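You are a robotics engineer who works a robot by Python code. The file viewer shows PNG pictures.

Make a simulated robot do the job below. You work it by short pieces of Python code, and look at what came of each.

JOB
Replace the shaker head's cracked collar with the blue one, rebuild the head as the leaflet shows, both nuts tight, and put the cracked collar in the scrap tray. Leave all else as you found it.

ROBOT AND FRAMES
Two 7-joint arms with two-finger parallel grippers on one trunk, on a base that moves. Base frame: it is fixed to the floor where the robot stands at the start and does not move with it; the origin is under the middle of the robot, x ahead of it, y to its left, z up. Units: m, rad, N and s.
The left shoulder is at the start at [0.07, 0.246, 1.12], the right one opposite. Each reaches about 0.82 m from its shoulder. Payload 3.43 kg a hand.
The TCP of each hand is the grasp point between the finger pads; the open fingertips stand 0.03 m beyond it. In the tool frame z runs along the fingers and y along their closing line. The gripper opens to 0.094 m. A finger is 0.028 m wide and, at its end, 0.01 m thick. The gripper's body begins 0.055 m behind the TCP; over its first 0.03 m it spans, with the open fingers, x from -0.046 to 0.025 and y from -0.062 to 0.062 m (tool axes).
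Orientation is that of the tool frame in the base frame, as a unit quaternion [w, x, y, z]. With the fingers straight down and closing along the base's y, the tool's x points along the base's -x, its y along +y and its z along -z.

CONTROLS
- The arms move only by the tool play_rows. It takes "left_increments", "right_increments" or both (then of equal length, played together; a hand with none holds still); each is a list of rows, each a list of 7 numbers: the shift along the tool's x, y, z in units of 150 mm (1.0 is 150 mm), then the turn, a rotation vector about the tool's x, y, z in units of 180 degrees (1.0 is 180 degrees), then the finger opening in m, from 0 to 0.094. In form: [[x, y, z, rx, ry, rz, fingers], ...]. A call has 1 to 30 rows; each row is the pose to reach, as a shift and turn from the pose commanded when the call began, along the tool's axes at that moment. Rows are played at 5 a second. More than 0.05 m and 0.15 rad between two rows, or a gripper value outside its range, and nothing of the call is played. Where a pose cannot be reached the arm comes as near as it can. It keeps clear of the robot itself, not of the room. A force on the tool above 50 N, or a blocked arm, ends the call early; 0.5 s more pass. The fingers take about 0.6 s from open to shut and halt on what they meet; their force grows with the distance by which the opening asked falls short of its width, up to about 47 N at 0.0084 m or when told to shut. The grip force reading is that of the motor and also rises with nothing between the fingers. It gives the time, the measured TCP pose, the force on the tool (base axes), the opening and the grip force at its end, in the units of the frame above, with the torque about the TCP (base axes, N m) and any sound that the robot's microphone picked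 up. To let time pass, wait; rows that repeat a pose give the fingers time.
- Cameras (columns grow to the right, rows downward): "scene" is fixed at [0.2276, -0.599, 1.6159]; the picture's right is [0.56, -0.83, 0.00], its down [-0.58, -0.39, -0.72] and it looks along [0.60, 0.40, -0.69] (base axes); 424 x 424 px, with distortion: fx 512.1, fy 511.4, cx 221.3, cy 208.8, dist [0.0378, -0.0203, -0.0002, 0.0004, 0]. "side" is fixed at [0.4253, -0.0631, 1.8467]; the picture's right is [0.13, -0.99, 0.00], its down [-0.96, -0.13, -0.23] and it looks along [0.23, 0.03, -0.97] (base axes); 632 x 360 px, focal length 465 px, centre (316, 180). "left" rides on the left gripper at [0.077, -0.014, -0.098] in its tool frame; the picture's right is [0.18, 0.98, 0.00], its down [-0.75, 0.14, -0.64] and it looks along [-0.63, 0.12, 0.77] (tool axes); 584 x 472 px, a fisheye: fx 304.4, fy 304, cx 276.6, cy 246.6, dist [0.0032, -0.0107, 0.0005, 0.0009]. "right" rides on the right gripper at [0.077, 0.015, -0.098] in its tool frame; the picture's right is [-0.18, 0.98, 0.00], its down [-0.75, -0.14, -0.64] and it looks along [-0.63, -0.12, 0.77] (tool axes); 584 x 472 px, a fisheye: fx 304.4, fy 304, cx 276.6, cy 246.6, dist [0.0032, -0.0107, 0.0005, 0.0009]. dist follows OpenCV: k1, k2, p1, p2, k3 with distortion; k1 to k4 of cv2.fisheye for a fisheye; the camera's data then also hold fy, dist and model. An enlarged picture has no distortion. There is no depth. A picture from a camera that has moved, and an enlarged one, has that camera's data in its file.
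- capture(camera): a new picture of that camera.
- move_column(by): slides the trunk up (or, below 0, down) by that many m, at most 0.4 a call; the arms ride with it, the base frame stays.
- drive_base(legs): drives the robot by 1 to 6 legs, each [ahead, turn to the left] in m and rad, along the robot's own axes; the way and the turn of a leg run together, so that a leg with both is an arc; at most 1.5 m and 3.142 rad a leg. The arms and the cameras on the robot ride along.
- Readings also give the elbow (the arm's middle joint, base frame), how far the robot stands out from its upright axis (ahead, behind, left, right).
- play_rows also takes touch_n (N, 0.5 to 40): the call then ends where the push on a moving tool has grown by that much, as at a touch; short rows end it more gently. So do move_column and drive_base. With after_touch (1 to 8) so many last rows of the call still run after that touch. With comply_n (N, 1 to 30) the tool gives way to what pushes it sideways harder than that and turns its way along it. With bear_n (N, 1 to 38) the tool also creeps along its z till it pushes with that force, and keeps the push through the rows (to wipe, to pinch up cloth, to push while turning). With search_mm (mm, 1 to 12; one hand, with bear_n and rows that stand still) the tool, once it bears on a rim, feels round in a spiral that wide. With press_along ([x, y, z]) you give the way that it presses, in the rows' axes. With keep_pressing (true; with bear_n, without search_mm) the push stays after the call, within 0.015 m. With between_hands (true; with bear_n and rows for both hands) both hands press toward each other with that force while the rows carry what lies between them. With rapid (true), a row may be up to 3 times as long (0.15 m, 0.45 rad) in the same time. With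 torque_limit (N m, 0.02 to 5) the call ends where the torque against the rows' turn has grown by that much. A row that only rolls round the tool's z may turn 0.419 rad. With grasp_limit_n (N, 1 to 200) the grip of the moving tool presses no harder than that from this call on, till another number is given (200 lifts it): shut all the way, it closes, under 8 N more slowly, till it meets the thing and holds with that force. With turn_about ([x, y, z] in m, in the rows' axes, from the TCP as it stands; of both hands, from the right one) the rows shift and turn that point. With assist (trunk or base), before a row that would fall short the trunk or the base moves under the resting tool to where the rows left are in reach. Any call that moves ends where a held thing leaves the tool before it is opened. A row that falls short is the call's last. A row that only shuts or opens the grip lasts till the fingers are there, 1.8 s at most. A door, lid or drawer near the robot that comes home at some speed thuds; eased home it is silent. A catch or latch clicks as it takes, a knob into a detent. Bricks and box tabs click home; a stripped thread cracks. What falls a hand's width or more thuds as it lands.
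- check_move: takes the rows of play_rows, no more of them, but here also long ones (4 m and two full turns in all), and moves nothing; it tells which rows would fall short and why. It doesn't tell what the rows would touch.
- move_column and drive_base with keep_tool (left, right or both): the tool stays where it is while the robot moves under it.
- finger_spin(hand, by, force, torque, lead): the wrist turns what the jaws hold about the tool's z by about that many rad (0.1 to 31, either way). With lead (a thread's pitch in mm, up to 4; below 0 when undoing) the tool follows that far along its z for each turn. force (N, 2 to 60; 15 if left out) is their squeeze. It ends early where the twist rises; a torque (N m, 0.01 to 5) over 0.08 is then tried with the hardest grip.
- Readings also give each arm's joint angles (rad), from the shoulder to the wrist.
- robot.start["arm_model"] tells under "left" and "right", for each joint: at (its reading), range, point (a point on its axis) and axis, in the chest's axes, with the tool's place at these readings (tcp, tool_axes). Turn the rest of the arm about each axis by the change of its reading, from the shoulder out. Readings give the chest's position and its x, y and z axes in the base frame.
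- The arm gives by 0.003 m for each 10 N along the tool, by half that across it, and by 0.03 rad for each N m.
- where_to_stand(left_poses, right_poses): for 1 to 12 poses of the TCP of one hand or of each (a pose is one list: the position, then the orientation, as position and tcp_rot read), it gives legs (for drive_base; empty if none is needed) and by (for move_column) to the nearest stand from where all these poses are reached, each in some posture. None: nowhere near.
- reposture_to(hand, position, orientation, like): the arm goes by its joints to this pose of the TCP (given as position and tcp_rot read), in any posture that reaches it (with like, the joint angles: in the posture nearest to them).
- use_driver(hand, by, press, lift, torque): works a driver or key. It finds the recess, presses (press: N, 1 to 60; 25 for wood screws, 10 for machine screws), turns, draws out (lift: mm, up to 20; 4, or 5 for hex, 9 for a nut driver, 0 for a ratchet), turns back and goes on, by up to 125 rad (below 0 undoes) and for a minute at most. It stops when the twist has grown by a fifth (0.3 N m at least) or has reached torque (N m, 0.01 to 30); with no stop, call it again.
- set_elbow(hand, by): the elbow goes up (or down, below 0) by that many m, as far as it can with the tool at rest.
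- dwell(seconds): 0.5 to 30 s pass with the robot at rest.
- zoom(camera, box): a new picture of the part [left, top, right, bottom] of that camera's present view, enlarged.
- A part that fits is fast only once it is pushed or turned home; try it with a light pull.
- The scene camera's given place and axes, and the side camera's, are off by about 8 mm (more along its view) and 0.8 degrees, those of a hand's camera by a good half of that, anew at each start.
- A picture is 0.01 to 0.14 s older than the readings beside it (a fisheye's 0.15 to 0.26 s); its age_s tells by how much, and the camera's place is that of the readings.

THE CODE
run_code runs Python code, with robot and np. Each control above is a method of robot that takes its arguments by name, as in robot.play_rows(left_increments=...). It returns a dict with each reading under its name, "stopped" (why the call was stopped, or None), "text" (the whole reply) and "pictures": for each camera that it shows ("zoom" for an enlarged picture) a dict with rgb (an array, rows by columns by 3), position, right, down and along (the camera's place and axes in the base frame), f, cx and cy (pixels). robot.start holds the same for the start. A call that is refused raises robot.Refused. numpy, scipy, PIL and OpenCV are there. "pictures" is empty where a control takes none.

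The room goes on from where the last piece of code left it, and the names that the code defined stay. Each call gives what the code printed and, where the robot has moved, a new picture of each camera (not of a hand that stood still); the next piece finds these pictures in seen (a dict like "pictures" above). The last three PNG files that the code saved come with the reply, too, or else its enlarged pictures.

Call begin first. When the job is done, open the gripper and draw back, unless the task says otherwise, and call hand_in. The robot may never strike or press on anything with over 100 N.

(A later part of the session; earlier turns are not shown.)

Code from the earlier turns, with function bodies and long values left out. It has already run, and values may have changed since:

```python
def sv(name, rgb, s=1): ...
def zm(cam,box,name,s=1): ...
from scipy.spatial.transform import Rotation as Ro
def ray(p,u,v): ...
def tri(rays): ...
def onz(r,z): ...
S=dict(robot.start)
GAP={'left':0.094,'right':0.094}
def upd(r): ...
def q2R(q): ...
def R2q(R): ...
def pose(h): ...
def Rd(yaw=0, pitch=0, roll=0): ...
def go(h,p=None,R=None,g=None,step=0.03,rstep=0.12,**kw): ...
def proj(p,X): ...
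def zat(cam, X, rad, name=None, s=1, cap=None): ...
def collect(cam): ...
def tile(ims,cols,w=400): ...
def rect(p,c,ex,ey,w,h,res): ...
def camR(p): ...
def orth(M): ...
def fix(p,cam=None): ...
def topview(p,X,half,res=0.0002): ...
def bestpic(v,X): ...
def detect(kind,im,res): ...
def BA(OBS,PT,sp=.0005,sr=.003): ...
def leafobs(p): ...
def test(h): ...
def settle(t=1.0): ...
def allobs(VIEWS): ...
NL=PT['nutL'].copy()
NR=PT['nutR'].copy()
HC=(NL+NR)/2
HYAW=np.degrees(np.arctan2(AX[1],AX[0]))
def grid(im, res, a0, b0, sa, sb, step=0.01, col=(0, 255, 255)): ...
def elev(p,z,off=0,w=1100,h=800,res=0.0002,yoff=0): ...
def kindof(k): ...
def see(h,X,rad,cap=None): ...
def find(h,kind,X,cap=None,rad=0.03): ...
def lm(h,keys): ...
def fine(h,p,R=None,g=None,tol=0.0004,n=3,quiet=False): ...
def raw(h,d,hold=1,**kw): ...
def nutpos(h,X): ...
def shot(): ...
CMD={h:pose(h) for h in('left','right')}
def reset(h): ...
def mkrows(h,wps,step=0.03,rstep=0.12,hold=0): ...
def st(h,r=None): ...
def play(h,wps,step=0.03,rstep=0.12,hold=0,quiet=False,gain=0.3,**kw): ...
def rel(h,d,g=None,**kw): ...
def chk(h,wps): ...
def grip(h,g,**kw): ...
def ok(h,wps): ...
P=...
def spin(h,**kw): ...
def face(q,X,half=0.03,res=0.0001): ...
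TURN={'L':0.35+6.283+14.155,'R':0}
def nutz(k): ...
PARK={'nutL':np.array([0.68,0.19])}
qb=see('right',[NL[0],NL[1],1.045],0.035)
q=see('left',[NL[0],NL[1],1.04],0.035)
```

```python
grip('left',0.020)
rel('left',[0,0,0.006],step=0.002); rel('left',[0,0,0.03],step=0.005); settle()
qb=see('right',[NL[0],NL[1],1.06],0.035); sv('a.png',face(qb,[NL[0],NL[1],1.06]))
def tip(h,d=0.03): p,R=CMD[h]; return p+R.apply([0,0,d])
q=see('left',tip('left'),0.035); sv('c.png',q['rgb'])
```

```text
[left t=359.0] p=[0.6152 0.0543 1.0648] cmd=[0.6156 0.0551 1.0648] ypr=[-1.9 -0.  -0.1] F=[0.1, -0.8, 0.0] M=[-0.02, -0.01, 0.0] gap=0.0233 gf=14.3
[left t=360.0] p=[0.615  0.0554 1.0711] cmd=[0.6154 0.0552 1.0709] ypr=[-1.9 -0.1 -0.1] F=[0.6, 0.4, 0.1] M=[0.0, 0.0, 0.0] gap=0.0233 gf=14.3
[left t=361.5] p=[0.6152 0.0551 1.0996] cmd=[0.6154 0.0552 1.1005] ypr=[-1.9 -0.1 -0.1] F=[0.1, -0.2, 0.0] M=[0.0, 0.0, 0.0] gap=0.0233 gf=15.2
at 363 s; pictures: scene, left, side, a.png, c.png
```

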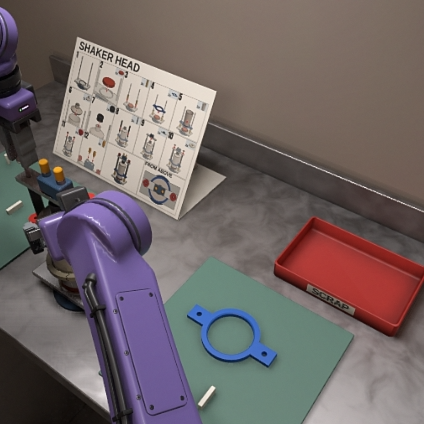

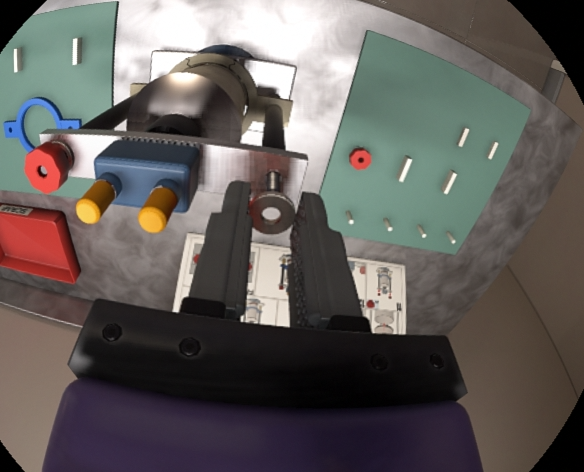

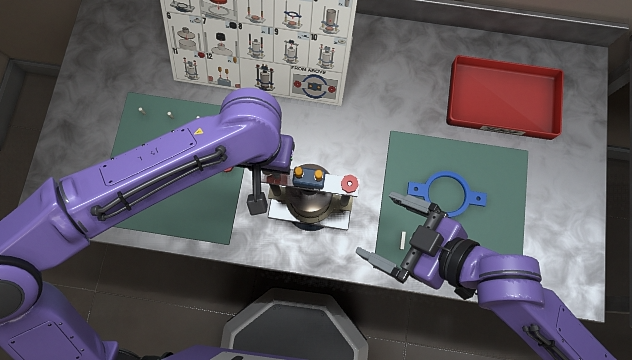

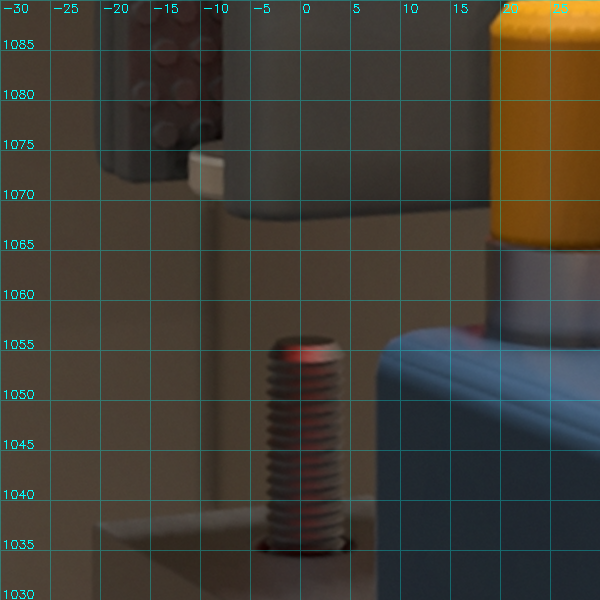

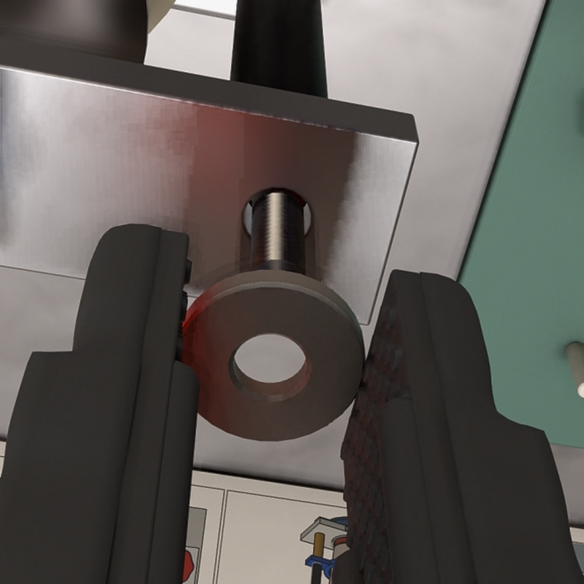

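```python
PARK['nutL']=np.array([0.681,0.1905]); PARK['wL']=np.array([0.73,0.19])
play('left',[([0.63,0.08,1.13],None,None),([0.70,0.19,1.12],None,None),([*PARK['wL'],0.85],None,None)],quiet=True)
go('left',[*PARK['wL'],0.826],step=0.01,quiet=True)
r=go('left',[*PARK['wL'],0.81],step=0.001,touch_n=3)
grip('left',0.036,quiet=True); rel('left',[0,0,0.04],step=0.01,quiet=True); settle()
def tv(h,X,half=0.03,res=0.0001,step=0.005,cap=None):
    q=see(h,X,half*1.2,cap); return grid(topview(q,X,half,res),res,X[1],X[0],-1,-1,step)
sv('b.png',tv('left',[*PARK['wL'],0.7915]))
```

```text
[left t=370.7] p=[0.7306 0.1905 0.8185] cmd=[0.7306 0.1905 0.8185] ypr=[-1.9 -0.  -0.1] F=[-0.2, -0.3, 0.0] M=[0.01, -0.02, -0.03] gap=0.0233 gf=14.7 STOP=stopped in row 13 (left hand): the force on the tool changed by as much as was asked; the commanded pose now lies on the row's line, as far along as the tool got
   > stopped in row 13 (left hand): the force on the tool changed by as much as was asked; the commanded pose now lies on the row's line, as far along as the tool got
at 374 s; pictures: scene, left, side, b.png
```

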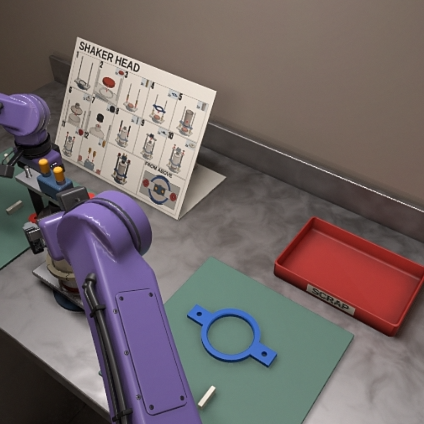

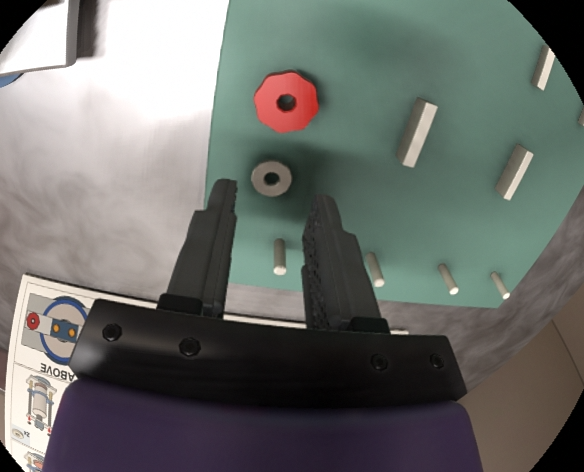

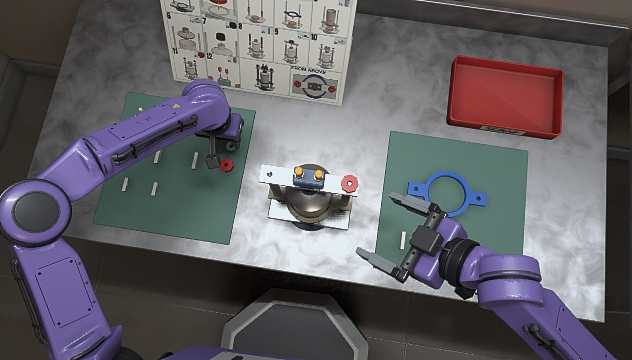

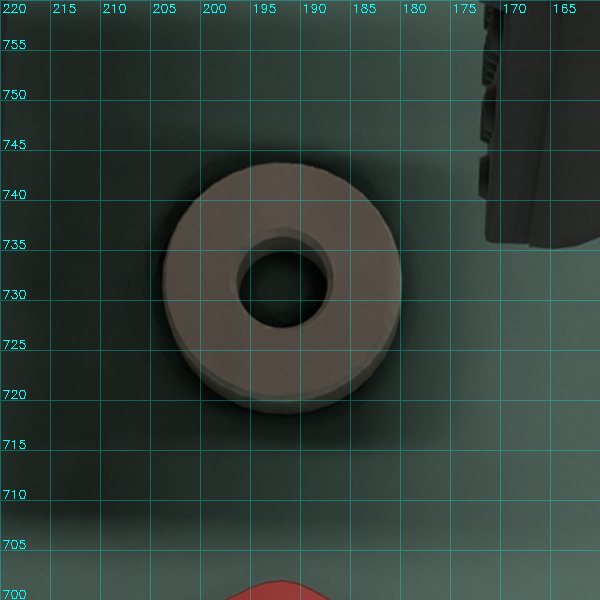

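```python
PARK['wL']=np.array([0.732,0.1917])
play('left',[([0.70,0.2,1.12],None,0.094)],quiet=True)
OBSL=([0.54,0.145,1.12],Rd(-63,55))
if ok('left',[(*OBSL,None)]): go('left',*OBSL)
go('right',[0.56,-0.17,1.16],Rd(20,15),0.042,quiet=True); go('right',[NR[0],NR[1],1.125],Rd(HYAW),0.042); settle()
sv('a.png',tv('right',NR))
```

```text
every row is in reach
[left t=379.5] p=[0.5402 0.1459 1.1198] cmd=[0.5401 0.1453 1.1199] ypr=[-63.  -54.7   0. ] F=[0.0, -0.1, -0.2] M=[0.03, 0.02, -0.02] gap=0.0939 gf=0.1
[right t=383.3] p=[ 0.6107 -0.0871  1.1239] cmd=[ 0.6119 -0.088   1.1247] ypr=[-1.6 -0.  -0.1] F=[0.4, -0.2, 0.0] M=[-0.02, 0.02, 0.0] gap=0.0421 gf=0.1
at 384 s; pictures: scene, right, left, side, a.png
```

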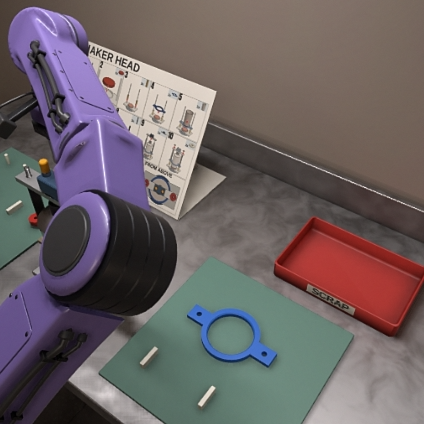

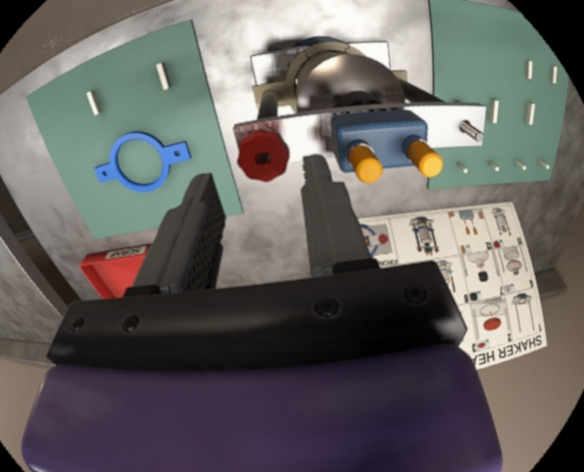

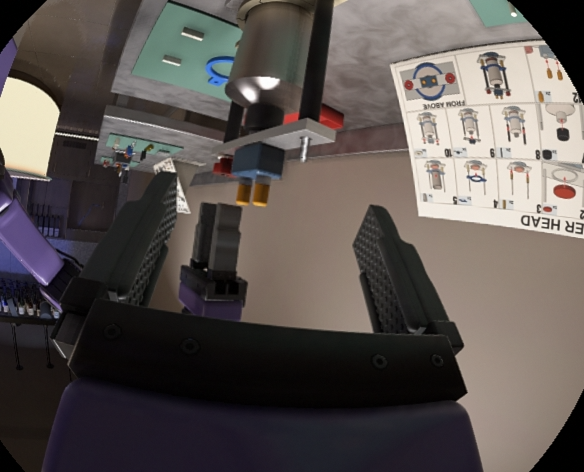

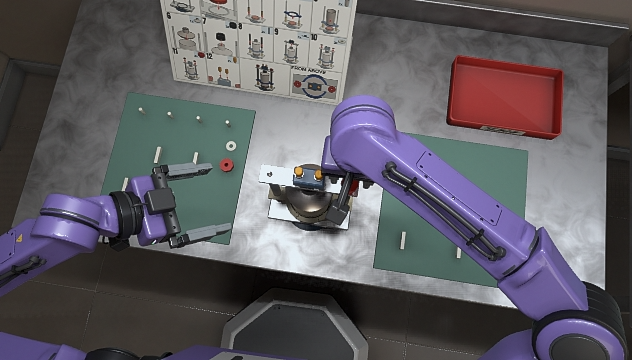

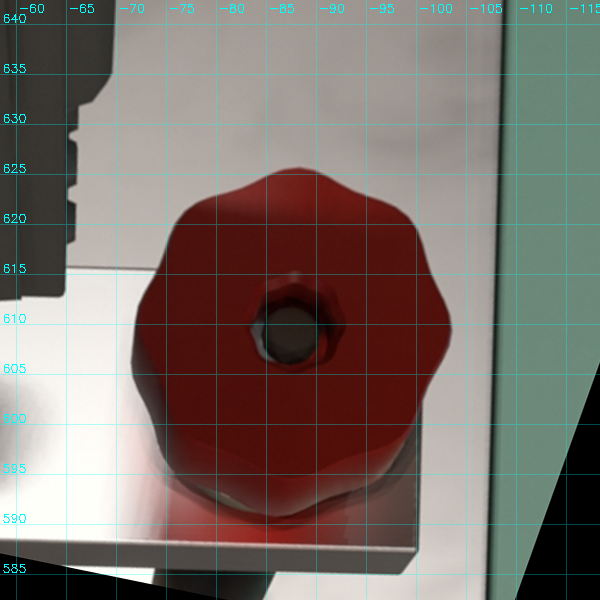

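```python
def mount(h):
    s=-1 if h=='left' else 1; az=np.radians(10.6)*s; t=np.radians(40)
    along=np.array([-np.sin(t)*np.cos(az),-np.sin(t)*np.sin(az),np.cos(t)]); right=np.array([-np.sin(az),np.cos(az),0]); down=np.cross(along,right)
    return np.array([0.077,s*0.0144,-0.098]),np.array([right,down,along]).T
MLOG={'left':[],'right':[]}
def camtcp(h,cap):
    t,M=mount(h); R=orth(camR(cap))@M.T; return np.array(cap['position'])-R@t, Ro.from_matrix(R)
def capt(h):
    cap=robot.capture(camera=h)['pictures'][h]
    if h in MLOG:
        p,R=camtcp(h,cap); P,Rr=pose(h); MLOG[h].append(np.r_[Rr.inv().apply(p-P),(Rr.inv()*R).as_rotvec()])
    return cap
def oncmd(h,z):
    # picture with the camera placed by the commanded pose: things are seen where the commanded frame has them
    t,M=mount(h); p,R=CMD[h]; q=dict(z); q['position']=p+R.apply(t); q['right'],q['down'],q['along']=(R.as_matrix()@M).T; return fix(q,h)
def seec(h,X,rad,cap=None):
    cap=cap or capt(h); z=zat(h,X,rad,cap=oncmd(h,cap)); return None if z is None else oncmd(h,z)
def tvc(h,X,half=0.03,res=0.0001,step=0.005,cap=None):
    q=seec(h,X,half*1.2,cap); return grid(topview(q,X,half,res),res,X[1],X[0],-1,-1,step)
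cap=capt('right'); print(camtcp('right',cap)[0],CMD['right'][0],MLOG)
a=tvc('right',NR)
go('right',[NR[0],NR[1],1.10],step=0.01); settle(); cap=capt('right'); print(camtcp('right',cap)[0],CMD['right'][0],MLOG)
sv('a.png',np.hstack([a,tvc('right',NR)]))
```

```text
[ 0.6106 -0.0869  1.1234] [ 0.6119 -0.088   1.1247] {'left': [], 'right': [array([ 0.0022,  0.0026,  0.0015, -0.0011,  0.0041, -0.0022])]}
[right t=385.4] p=[ 0.6131 -0.0873  1.0995] cmd=[ 0.6126 -0.088   1.0998] ypr=[-1.6  0.1 -0. ] F=[-0.6, -0.4, 0.3] M=[-0.02, -0.02, 0.03] gap=0.0421 gf=0.1
[ 0.6144 -0.0871  1.0997] [ 0.6126 -0.088   1.0998] {'left': [], 'right': [array([ 0.0022,  0.0026,  0.0015, -0.0011,  0.0041, -0.0022]), array([ 0.0022,  0.0026,  0.0015, -0.0011,  0.0041, -0.0022]), array([-0.0013,  0.0003, -0.0001, -0.0005,  0.0026, -0.0023])]}
at 386 s; pictures: scene, right, side, a.png
```

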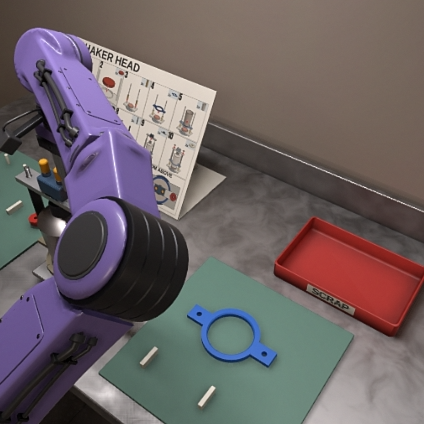

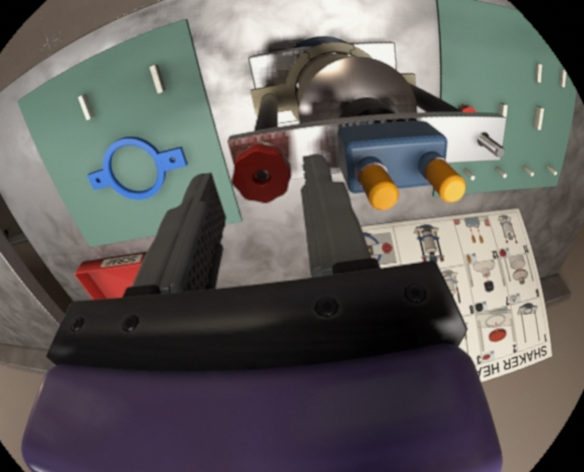

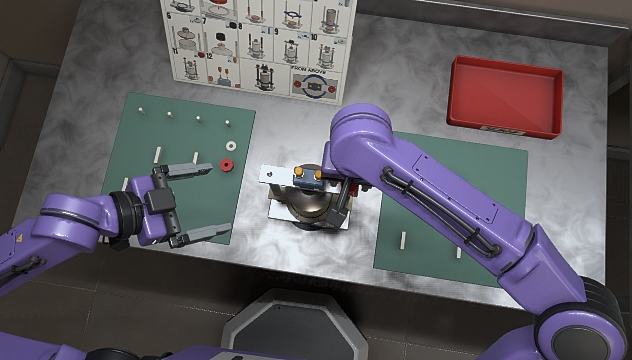

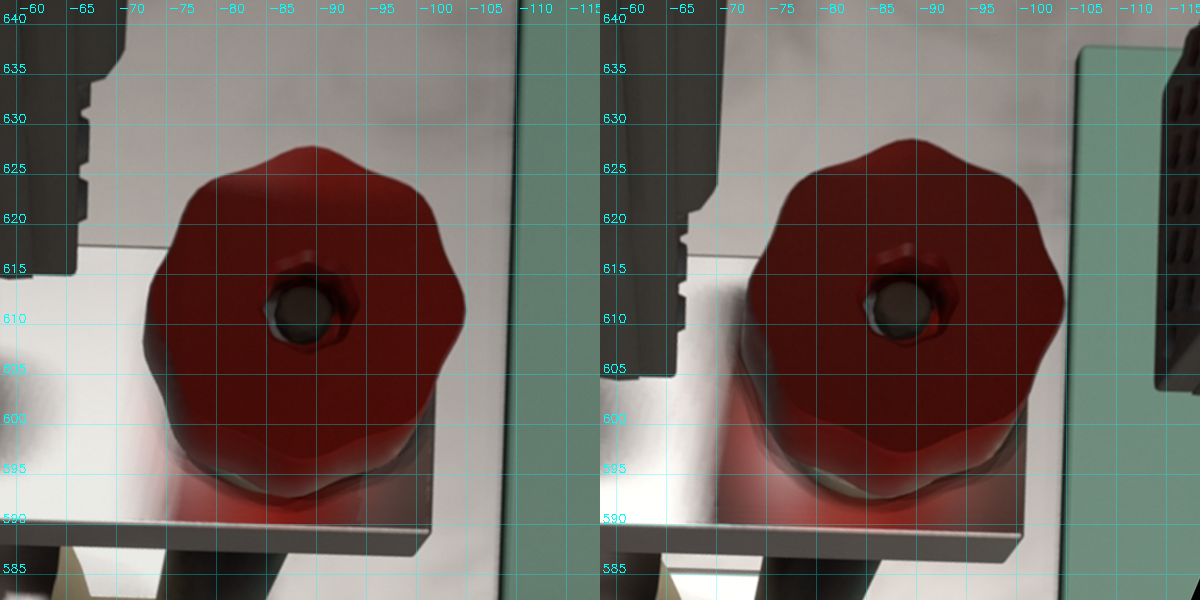

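```python
go('right',[0.6128,-0.0889,1.073],Rd(HYAW),0.042,step=0.008,touch_n=5)
grip('right',0.0)
R0=CMD['right'][1]
for a in (0.05,0.1,0.2,0.35):
    r=go('right',None,R0*Ro.from_rotvec([0,0,-a]),rstep=0.04,hold=2,torque_limit=1.5)
    if r['stopped']: break
TURN['R']=0.35
r=spin('right',by=-31,force=15,torque=0.4,lead=-1.25); TURN['R']-=r['fingers rolled']; print(TURN)
settle(); qb=see('left',[NR[0],NR[1],1.05],0.035); sv('a.png',face(qb,[NR[0],NR[1],1.05]))
```

```text
[right t=388.0] p=[ 0.6131 -0.0884  1.0737] cmd=[ 0.6129 -0.0888  1.0732] ypr=[-1.6 -0.  -0.1] F=[-0.1, 0.1, -0.3] M=[-0.02, 0.03, 0.01] gap=0.0421 gf=0.0
[right t=389.1] p=[ 0.6131 -0.0883  1.0736] cmd=[ 0.6129 -0.0888  1.0732] ypr=[-1.6 -0.  -0.1] F=[0.1, -0.2, -1.1] M=[-0.02, -0.02, 0.03] gap=0.0308 gf=46.8
[right t=390.0] p=[ 0.6131 -0.0883  1.0736] cmd=[ 0.6129 -0.0888  1.0732] ypr=[ 0.9  0.1 -0.1] F=[-0.9, -0.5, 0.4] M=[-0.02, 0.01, -0.13] gap=0.0308 gf=46.8
[right t=390.9] p=[ 0.6131 -0.0883  1.0736] cmd=[ 0.6129 -0.0888  1.0732] ypr=[ 4.   0.1 -0.1] F=[-0.1, -0.8, 0.0] M=[0.02, -0.02, -0.13] gap=0.0308 gf=47.2
[right t=392.0] p=[ 0.6131 -0.0882  1.0736] cmd=[ 0.6129 -0.0888  1.0732] ypr=[9.5 0.1 0. ] F=[0.0, -0.3, -0.3] M=[-0.02, -0.02, -0.1] gap=0.0308 gf=47.0
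[right t=393.3] p=[ 0.613  -0.0882  1.0737] cmd=[ 0.6129 -0.0888  1.0732] ypr=[18.2  0.  -0.1] F=[0.8, 0.5, -0.7] M=[0.04, 0.04, -0.14] gap=0.0308 gf=47.0
[right t=457.9] p=[ 0.6131 -0.0883  1.0756] cmd=[ 0.6131 -0.0883  1.0756] ypr=[-61.6  -0.   -0.5] F=[-0.3, 0.7, 0.1] M=[-0.02, -0.01, 0.0] gap=0.0483 gf=0.1
   > fingers rolled: -17.453
   > strokes: 6
{'L': 25.326, 'R': 17.803}
at 459 s; pictures: scene, right, side, a.png
```

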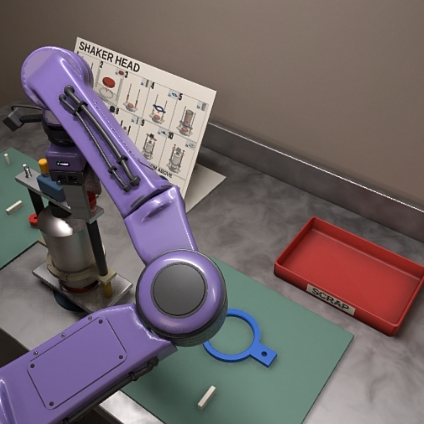

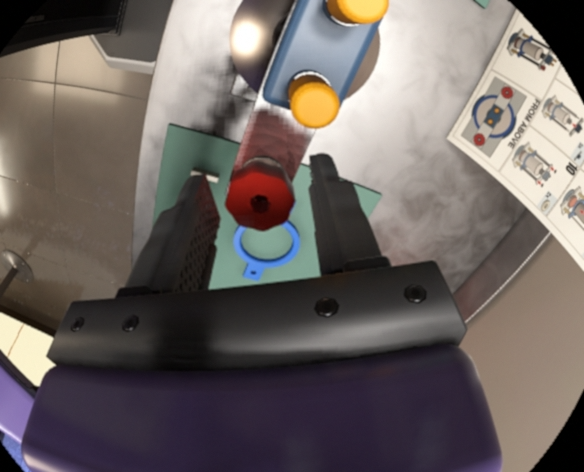

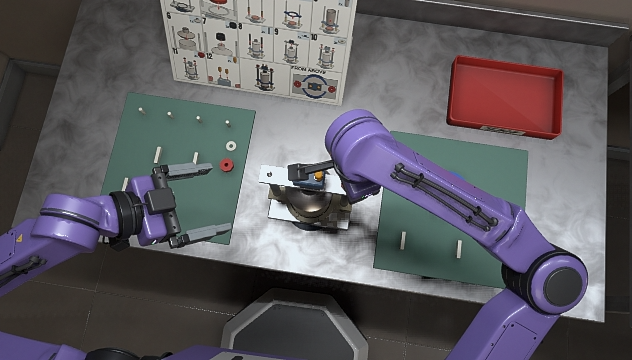

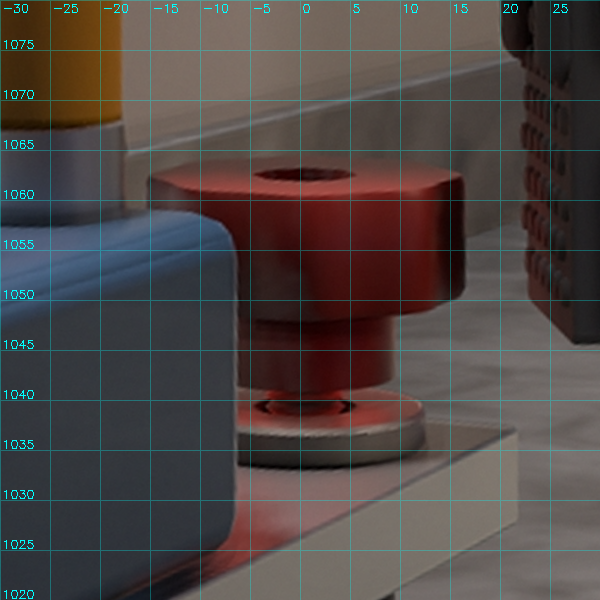

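```python
go('right',[0.6128,-0.0887,nutz('R')+0.0145],Rd(HYAW),quiet=True)
r=spin('right',by=-31,force=15,torque=0.4,lead=-1.25); TURN['R']-=r['fingers rolled']; print(TURN)
if r['stopped'] and 'come off' in r['stopped']:
    GAP['right']=S['right_finger_gap']-0.0045
    rel('right',[0,0,0.02],step=0.005)
settle(); qb=see('left',[NR[0],NR[1],1.06],0.035); sv('a.png',face(qb,[NR[0],NR[1],1.06]))
```

```text
[right t=504.6] p=[ 0.6112 -0.0892  1.0841] cmd=[ 0.6112 -0.0892  1.0841] ypr=[-59.7  -0.4  -0.2] F=[-0.6, 0.4, -0.7] M=[0.0, 0.0, 0.01] gap=0.0314 gf=12.2 STOP=it has come off its thread and is still held
   > fingers rolled: -9.076
   > strokes: 4
   > stopped: it has come off its thread and is still held
{'L': 25.326, 'R': 26.879}
[right t=505.9] p=[ 0.613  -0.0902  1.1052] cmd=[ 0.6117 -0.0895  1.1044] ypr=[-59.7  -0.4  -0.2] F=[-0.8, -0.6, 0.1] M=[-0.03, -0.01, -0.02] gap=0.0314 gf=21.9
at 507 s; pictures: scene, right, side, a.png
```

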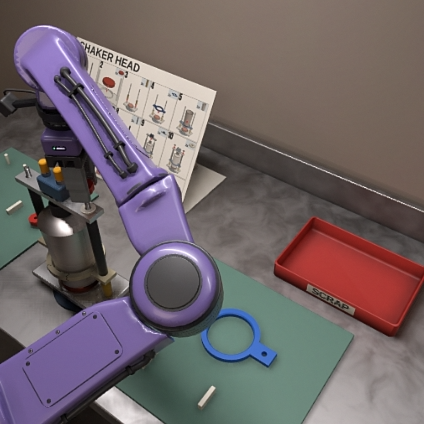

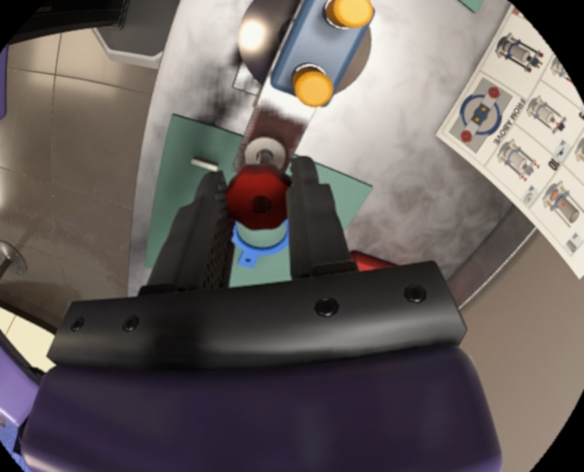

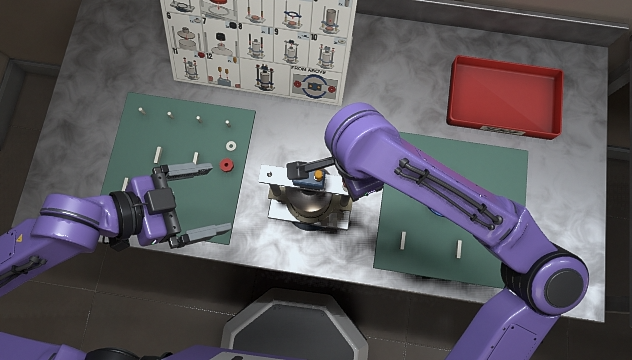

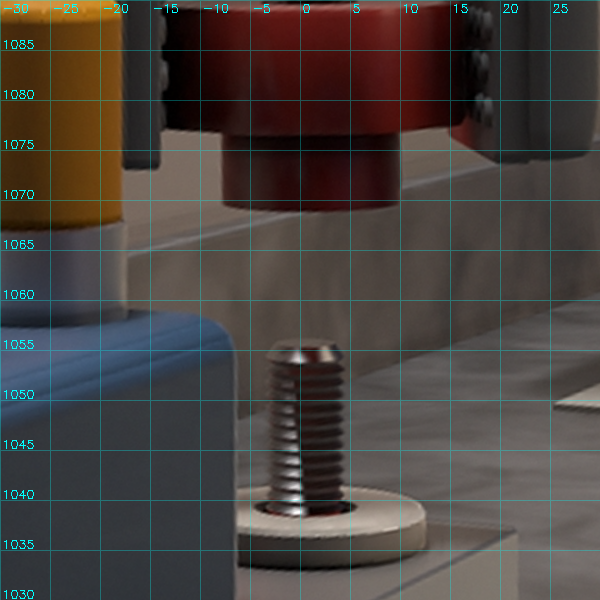

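```python
PARK['nutR']=np.array([0.765,-0.22]); PARK['wR']=np.array([0.765,-0.275])
rel('right',[0,0,0.04],quiet=True); go('right',[0.72,-0.22,1.13],Rd(HYAW),quiet=True); go('right',[*PARK['nutR'],0.845],quiet=True); go('right',[*PARK['nutR'],0.832],quiet=True)
r=go('right',[*PARK['nutR'],0.815],step=0.001,touch_n=3)
assert r['stopped']
grip('right',0.045,quiet=True); rel('right',[0,0,0.05],quiet=True); settle()
a=tvc('right',[*PARK['nutR'],0.808])
play('right',[([0.72,-0.22,1.12],None,None),([NR[0],NR[1],1.12],Rd(HYAW),0.032)],quiet=True)
go('right',[NR[0],NR[1],1.075],step=0.015); settle()
sv('a.png',np.hstack([a,tvc('right',[NR[0],NR[1],1.0385])]))
```

```text
[right t=509.0] p=[ 0.634  -0.1164  1.1422] cmd=[ 0.634  -0.1164  1.1422] ypr=[-47.5  -0.3  -0.1] F=[0.3, -0.2, -0.2] M=[0.0, 0.01, 0.01] gap=0.0314 gf=21.8
   > right hand out of reach, approached as far as the arm can: row 2 (row 2: joint 6, 7 at its end (1 is at the shoulder); short by 0.003 m and 0.017 rad)
[right t=509.7] p=[ 0.6395 -0.1209  1.1254] cmd=[ 0.6395 -0.1209  1.1254] ypr=[-47.9  -0.2  -0.2] F=[0.1, 0.5, -0.3] M=[-0.01, 0.01, -0.03] gap=0.0314 gf=22.4
   > right hand out of reach, approached as far as the arm can: row 1 (row 1: joint 6, 7 at its end (1 is at the shoulder); short by 0.01 m and 0.0 rad)
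[right t=510.4] p=[ 0.642  -0.1236  1.1152] cmd=[ 0.642  -0.1236  1.1152] ypr=[-48.2  -0.2  -0.3] F=[0.1, 0.5, -0.4] M=[0.01, 0.02, 0.0] gap=0.0314 gf=22.6
   > right hand out of reach, approached as far as the arm can: row 1 (row 1: joint 6, 7 at its end (1 is at the shoulder); short by 0.018 m and 0.0 rad)
Traceback (most recent call last):
  File "code36", line 4, in <module>
    r=go('right',[*PARK['nutR'],0.815],step=0.001,touch_n=3)
  File "code6", line 42, in go
    return play(h,[(p,R,g)],step,rstep,**kw)
  File "code21", line 26, in play
    assert len(rows)<=30,len(rows)
           ^^^^^^^^^^^^^
AssertionError: 339
at 510 s; pictures: scene, right, side
```

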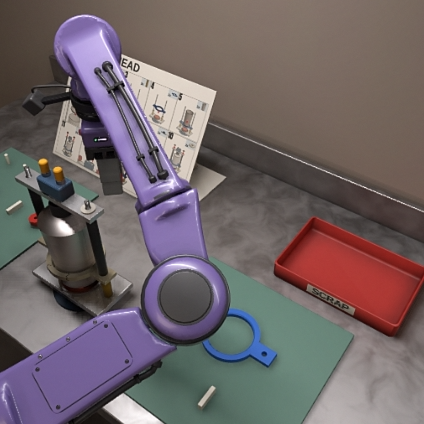

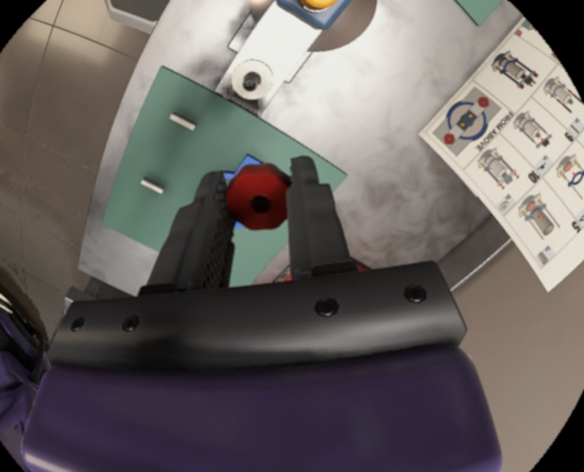

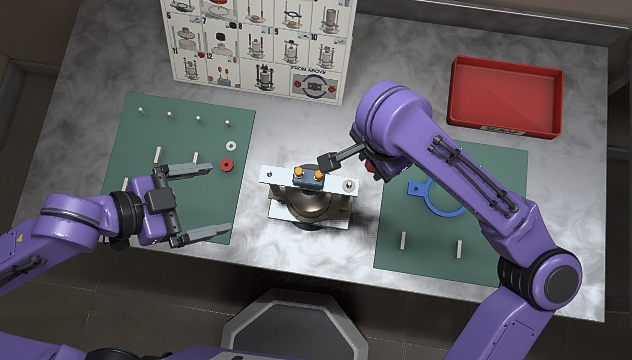

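```python
print(S['right_joint angles'])
_play0=play
class Short(Exception): pass
def play(h,wps,*a,**kw):
    r=_play0(h,wps,*a,**kw)
    if 'out of reach' in r['text'] or (r['stopped'] and not any(k in kw for k in('touch_n','torque_limit','bear_n','search_mm'))): raise Short(r['text'][-400:])
    return r
rel('right',[0,0,0.05])
P=CMD['right'][0]
ok('right',[(P,Rd(-150),None),(P,Rd(-250),None),(P,Rd(HYAW),None)])
```

```text
[1.77, 0.557, 1.962, 1.607, -0.084, -2.845, -3.03]
[right t=511.1] p=[ 0.6408 -0.1231  1.1319] cmd=[ 0.6408 -0.1231  1.1319] ypr=[-48.7  -0.3   0.4] F=[0.2, 0.6, -0.9] M=[0.0, 0.0, -0.03] gap=0.0314 gf=22.5
   > right hand out of reach, approached as far as the arm can: row 1 (row 1: joint 6, 7 at its end (1 is at the shoulder); short by 0.009 m and 0.0 rad)
Traceback (most recent call last):
  File "code37", line 9, in <module>
    rel('right',[0,0,0.05])
    ~~~^^^^^^^^^^^^^^^^^^^^
  File "code21", line 37, in rel
    def rel(h,d,g=None,**kw): return go(h,CMD[h][0]+np.array(d,float),None,g,**kw)
                                     ~~^^^^^^^^^^^^^^^^^^^^^^^^^^^^^^^^^^^^^^^^^^^
  File "code6", line 42, in go
    return play(h,[(p,R,g)],step,rstep,**kw)
  File "code37", line 7, in play
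    if 'out of reach' in r['text'] or (r['stopped'] and not any(k in kw for k in('touch_n','torque_limit','bear_n','search_mm'))): raise Short(r['text'][-400:])
                                                                                                                                   ^^^^^^^^^^^^^^^^^^^^^^^^^^^^^
Short: w 1 (row 1: joint 6, 7 at its end (1 is at the shoulder); short by 0.009 m and 0.0 rad)
right joints allow a turn about the tool's z of: [6.283, 0.0]
trunk travel left (down, up): [-0.661, 0.179]
robot x, y, heading: [0.1687, 0.0014, -0.006]
stands out: [0.53, 0.272, 0.601, 0.451]
chest position: [0.1703, 0.0001, 1.0827]
chest axes: [[1.0, -0.0015, -0.0003], [0.0015, 1.0, 0.0], [0.0003, 0.0, 1.0]]
at 511 s; pictures: scene, right, side
```

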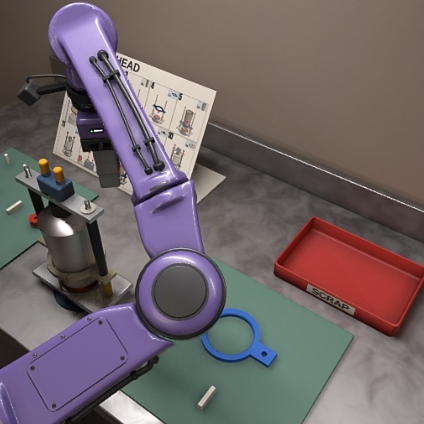

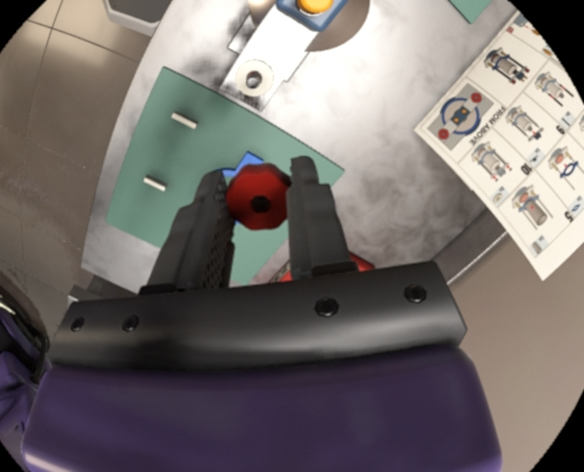

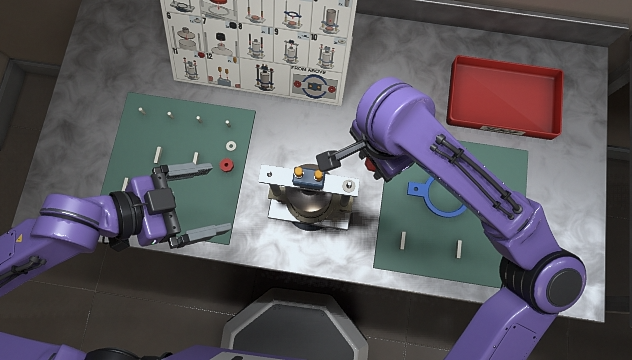

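```python
P=CMD['right'][0]
for y in (-150,-250,HYAW): go('right',P,Rd(y),rstep=0.14); print(S['right_joint angles'],S['right_elbow'])
r=upd(robot.set_elbow(hand='right',by=0.1)); st('right',r); print(S['right_joint angles'],S['right_elbow'])
```

```text
[right t=514.2] p=[ 0.6405 -0.123   1.1324] cmd=[ 0.6408 -0.1231  1.1319] ypr=[-149.9    0.1    0. ] F=[-0.3, 0.5, -0.6] M=[-0.01, -0.02, -0.02] gap=0.0314 gf=22.5
[2.164, 0.592, 1.503, 1.576, -0.229, -2.304, -1.794] [0.4539, -0.3841, 1.2208]
[right t=517.4] p=[ 0.6401 -0.1226  1.1299] cmd=[ 0.6408 -0.1231  1.1319] ypr=[110.1  -0.2   0.1] F=[-0.1, -1.4, -0.6] M=[-0.06, -0.01, 0.0] gap=0.0314 gf=22.2
[2.531, 0.485, 1.014, 1.571, -0.124, -1.944, -0.44] [0.4071, -0.3589, 1.2923]
[right t=520.8] p=[ 0.6405 -0.1232  1.131 ] cmd=[ 0.6408 -0.1231  1.1319] ypr=[-1.7 -0.1  0. ] F=[0.3, 0.4, -0.8] M=[0.01, 0.02, 0.0] gap=0.0314 gf=22.5
[2.862, 0.157, 0.506, 1.576, 0.23, -1.67, 1.042] [0.3423, -0.28, 1.3514]
[right t=521.5] p=[ 0.6411 -0.1219  1.1313] cmd=[ 0.6408 -0.1231  1.1319] ypr=[-1.7 -0.1 -0.1] F=[0.7, 0.8, -0.3] M=[0.02, 0.04, -0.03] gap=0.0314 gf=21.9
   > right hand out of reach, approached as far as the arm can: row 1
[2.896, 0.089, 0.436, 1.574, 0.311, -1.655, 0.97] [0.3372, -0.2614, 1.3541]
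at 522 s; pictures: scene, right, side
```

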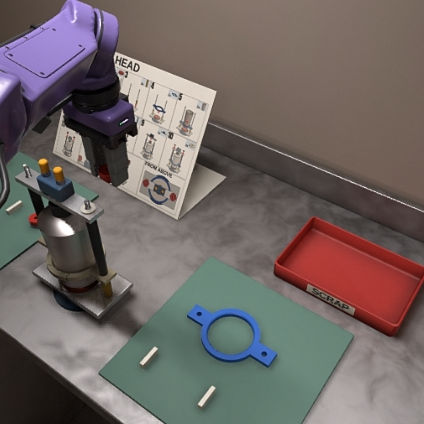

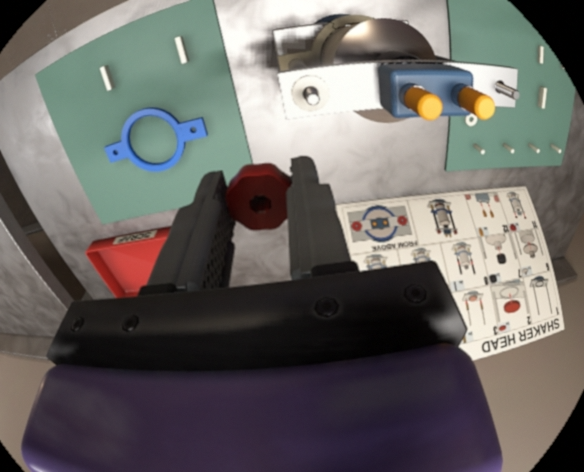

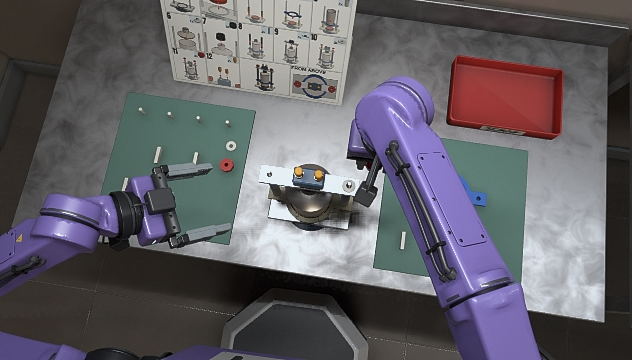

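```python
go('right',[0.72,-0.22,1.13],Rd(HYAW),quiet=True); go('right',[*PARK['nutR'],0.845],quiet=True); go('right',[*PARK['nutR'],0.832],quiet=True)
r=go('right',[*PARK['nutR'],0.815],step=0.001,touch_n=3)
assert r['stopped']
grip('right',0.045,quiet=True); rel('right',[0,0,0.05],quiet=True); settle()
a=tvc('right',[*PARK['nutR'],0.808])
play('right',[([0.72,-0.22,1.12],None,None),([NR[0],NR[1],1.12],Rd(HYAW),0.032)],quiet=True)
go('right',[NR[0],NR[1],1.075],step=0.015); settle()
sv('a.png',np.hstack([a,tvc('right',[NR[0],NR[1],1.0385])]))
```

```text
[right t=529.3] p=[ 0.7651 -0.2208  0.8223] cmd=[ 0.7651 -0.2208  0.8223] ypr=[-1.7 -0.1 -0.1] F=[-0.4, -0.8, 0.9] M=[-0.01, 0.01, 0.0] gap=0.0314 gf=22.2 STOP=stopped in row 12 (right hand): the force on the tool changed by as much as was asked; the commanded pose now lies on the row's line, as far along as the tool got
   > stopped in row 12 (right hand): the force on the tool changed by as much as was asked; the commanded pose now lies on the row's line, as far along as the tool got
[right t=537.3] p=[ 0.6114 -0.0888  1.0773] cmd=[ 0.6121 -0.0885  1.0757] ypr=[-1.8  0.2 -0.1] F=[0.8, 0.3, 0.1] M=[0.01, 0.02, -0.01] gap=0.032 gf=0.0
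at 538 s; pictures: scene, right, side, a.png
```

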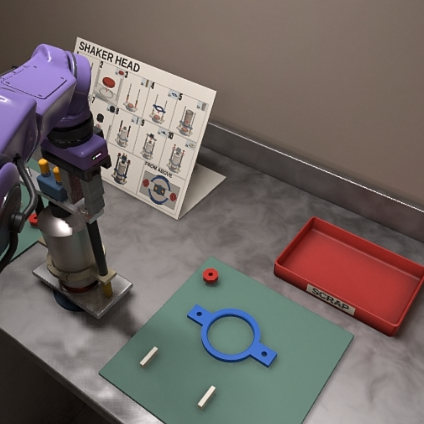

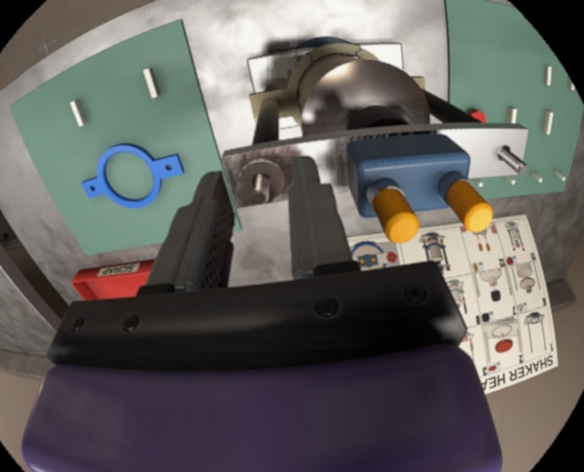

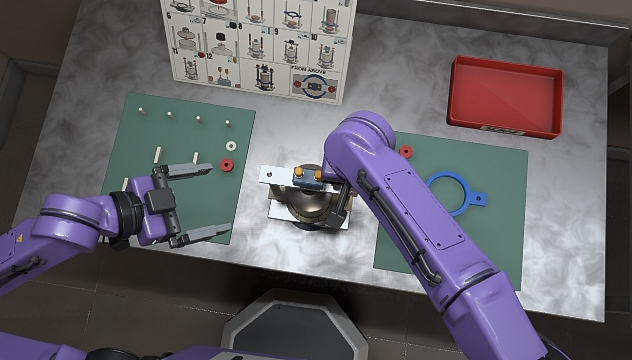

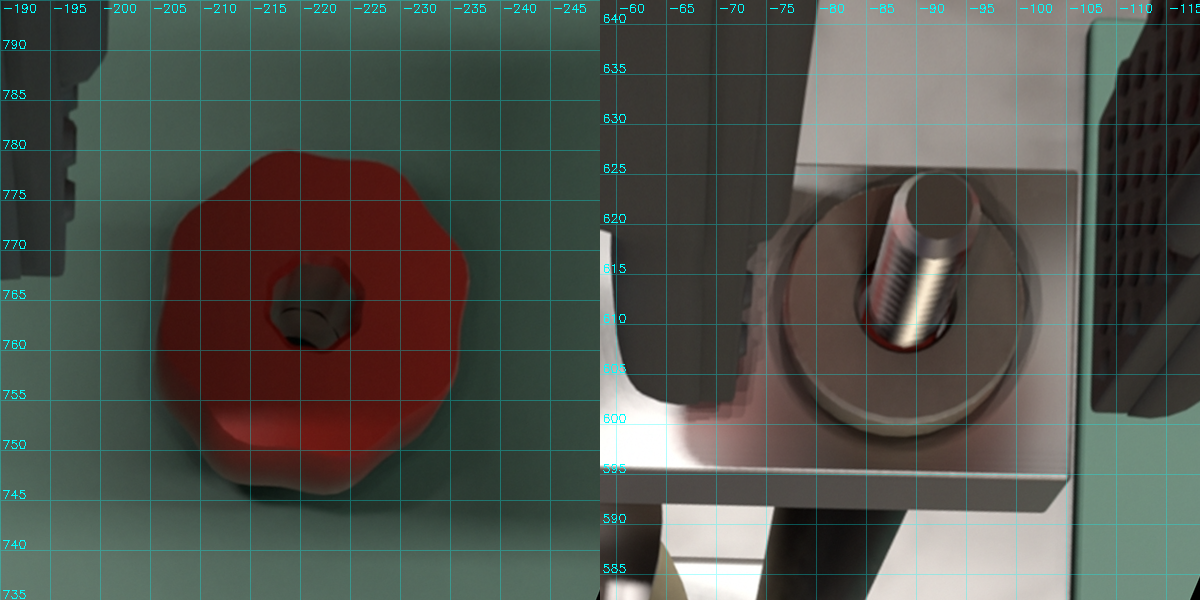

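```python
PARK['nutR']=np.array([0.7647,-0.2215])
r=go('right',[0.6123,-0.0888,1.058],step=0.001,touch_n=3); assert r['stopped']
grip('right',0.020)
rel('right',[0,0,0.006],step=0.002); rel('right',[0,0,0.03],step=0.005); settle()
qb=see('left',[NR[0],NR[1],1.06],0.035); q=see('right',tip('right'),0.035); sv('a.png',tile([face(qb,[NR[0],NR[1],1.06]),q['rgb']],2,600))
```

```text
[right t=541.6] p=[ 0.6122 -0.0882  1.0639] cmd=[ 0.6122 -0.0882  1.0639] ypr=[-1.8  0.1 -0.1] F=[-1.0, 0.9, -0.1] M=[0.02, -0.01, -0.03] gap=0.032 gf=0.3 STOP=stopped in row 14 (right hand): the force on the tool changed by as much as was asked; the commanded pose now lies on the row's line, as far along as the tool got
   > stopped in row 14 (right hand): the force on the tool changed by as much as was asked; the commanded pose now lies on the row's line, as far along as the tool got
[right t=542.7] p=[ 0.6122 -0.0882  1.064 ] cmd=[ 0.6122 -0.0882  1.0639] ypr=[-1.8  0.1 -0.1] F=[-0.1, -0.3, 0.5] M=[0.02, 0.02, 0.03] gap=0.0234 gf=14.5
[right t=543.7] p=[ 0.6122 -0.0886  1.072 ] cmd=[ 0.6122 -0.0883  1.0705] ypr=[-1.8  0.1 -0.1] F=[-0.3, -0.5, 1.0] M=[0.0, 0.0, 0.02] gap=0.0234 gf=14.1
[right t=545.3] p=[ 0.6121 -0.0875  1.1011] cmd=[ 0.6122 -0.0881  1.1007] ypr=[-1.8  0.1 -0. ] F=[0.3, -0.5, -0.8] M=[-0.04, 0.01, 0.0] gap=0.0234 gf=14.7
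at 546 s; pictures: scene, right, side, a.png
```

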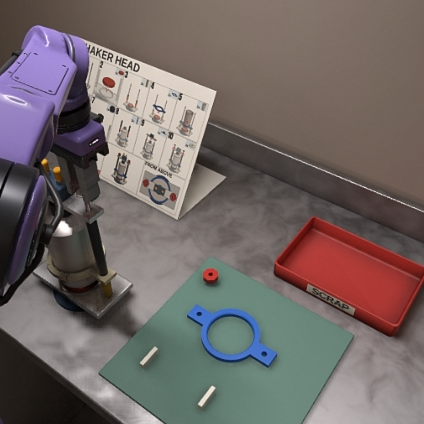

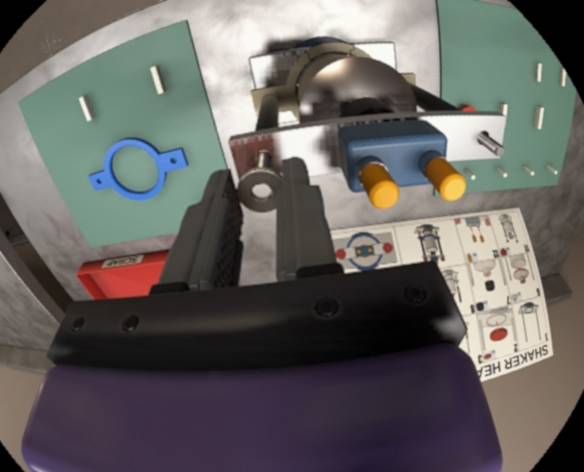

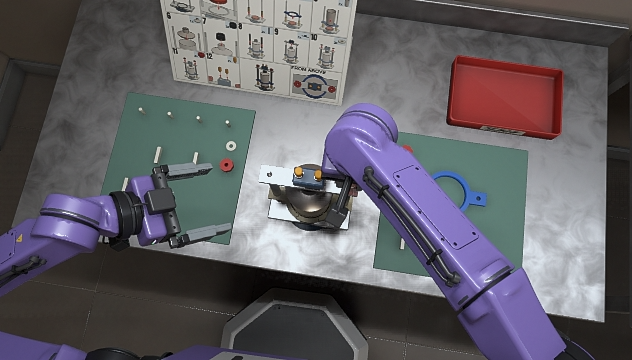

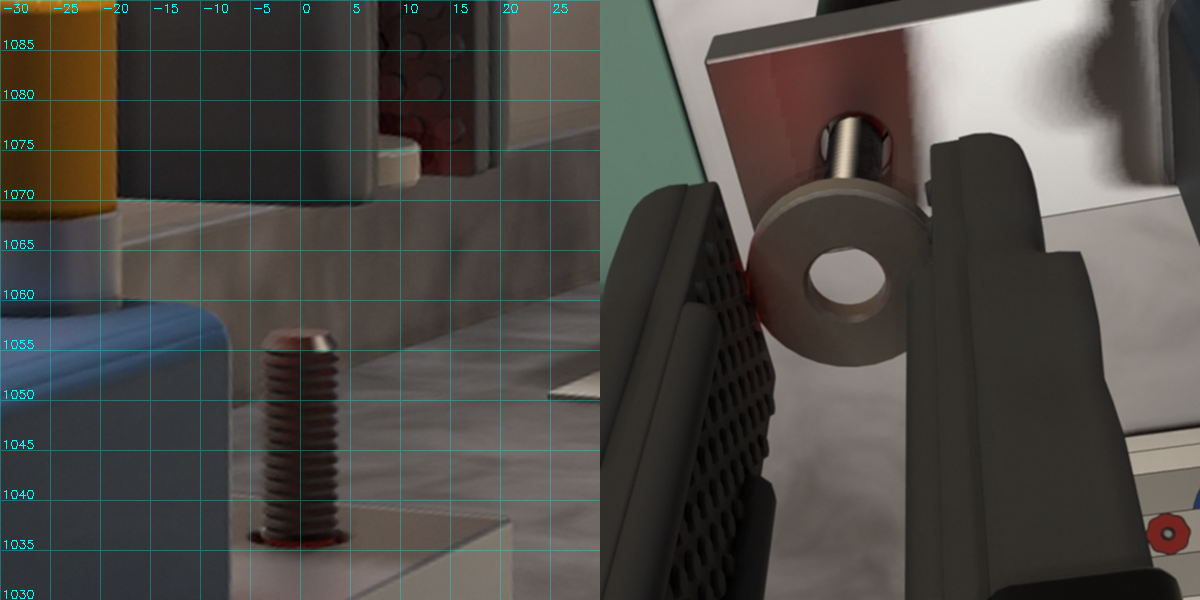

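```python
play('right',[([0.63,-0.12,1.13],None,None),([0.72,-0.25,1.12],None,None),([*PARK['wR'],0.85],None,None)],quiet=True)
go('right',[*PARK['wR'],0.826],step=0.01,quiet=True)
r=go('right',[*PARK['wR'],0.81],step=0.001,touch_n=3); assert r['stopped']
grip('right',0.036,quiet=True); rel('right',[0,0,0.04],step=0.01,quiet=True); settle()
a=tvc('right',[*PARK['wR'],0.7915])
play('right',[([0.72,-0.25,1.15],None,None),([HC[0],HC[1],1.15],Rd(HYAW),0.07)],quiet=True)
go('right',[HC[0],HC[1],1.11],step=0.015); settle()
sv('a.png',a); sv('b.png',tvc('right',[HC[0],HC[1],1.0345],0.1,0.0002,0.01))
```

```text
[right t=554.6] p=[ 0.7636 -0.2749  0.8178] cmd=[ 0.7636 -0.2749  0.8178] ypr=[-1.8  0.1 -0.1] F=[0.7, -0.3, 0.8] M=[0.03, -0.05, -0.03] gap=0.0234 gf=13.9 STOP=stopped in row 12 (right hand): the force on the tool changed by as much as was asked; the commanded pose now lies on the row's line, as far along as the tool got
   > stopped in row 12 (right hand): the force on the tool changed by as much as was asked; the commanded pose now lies on the row's line, as far along as the tool got
[right t=563.7] p=[ 0.6157 -0.0175  1.1098] cmd=[ 0.6149 -0.0168  1.1099] ypr=[-1.8  0.1 -0.1] F=[-0.9, -0.1, -0.5] M=[0.03, -0.01, 0.02] gap=0.0699 gf=0.1
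at 565 s; pictures: scene, right, side, a.png, b.png
```

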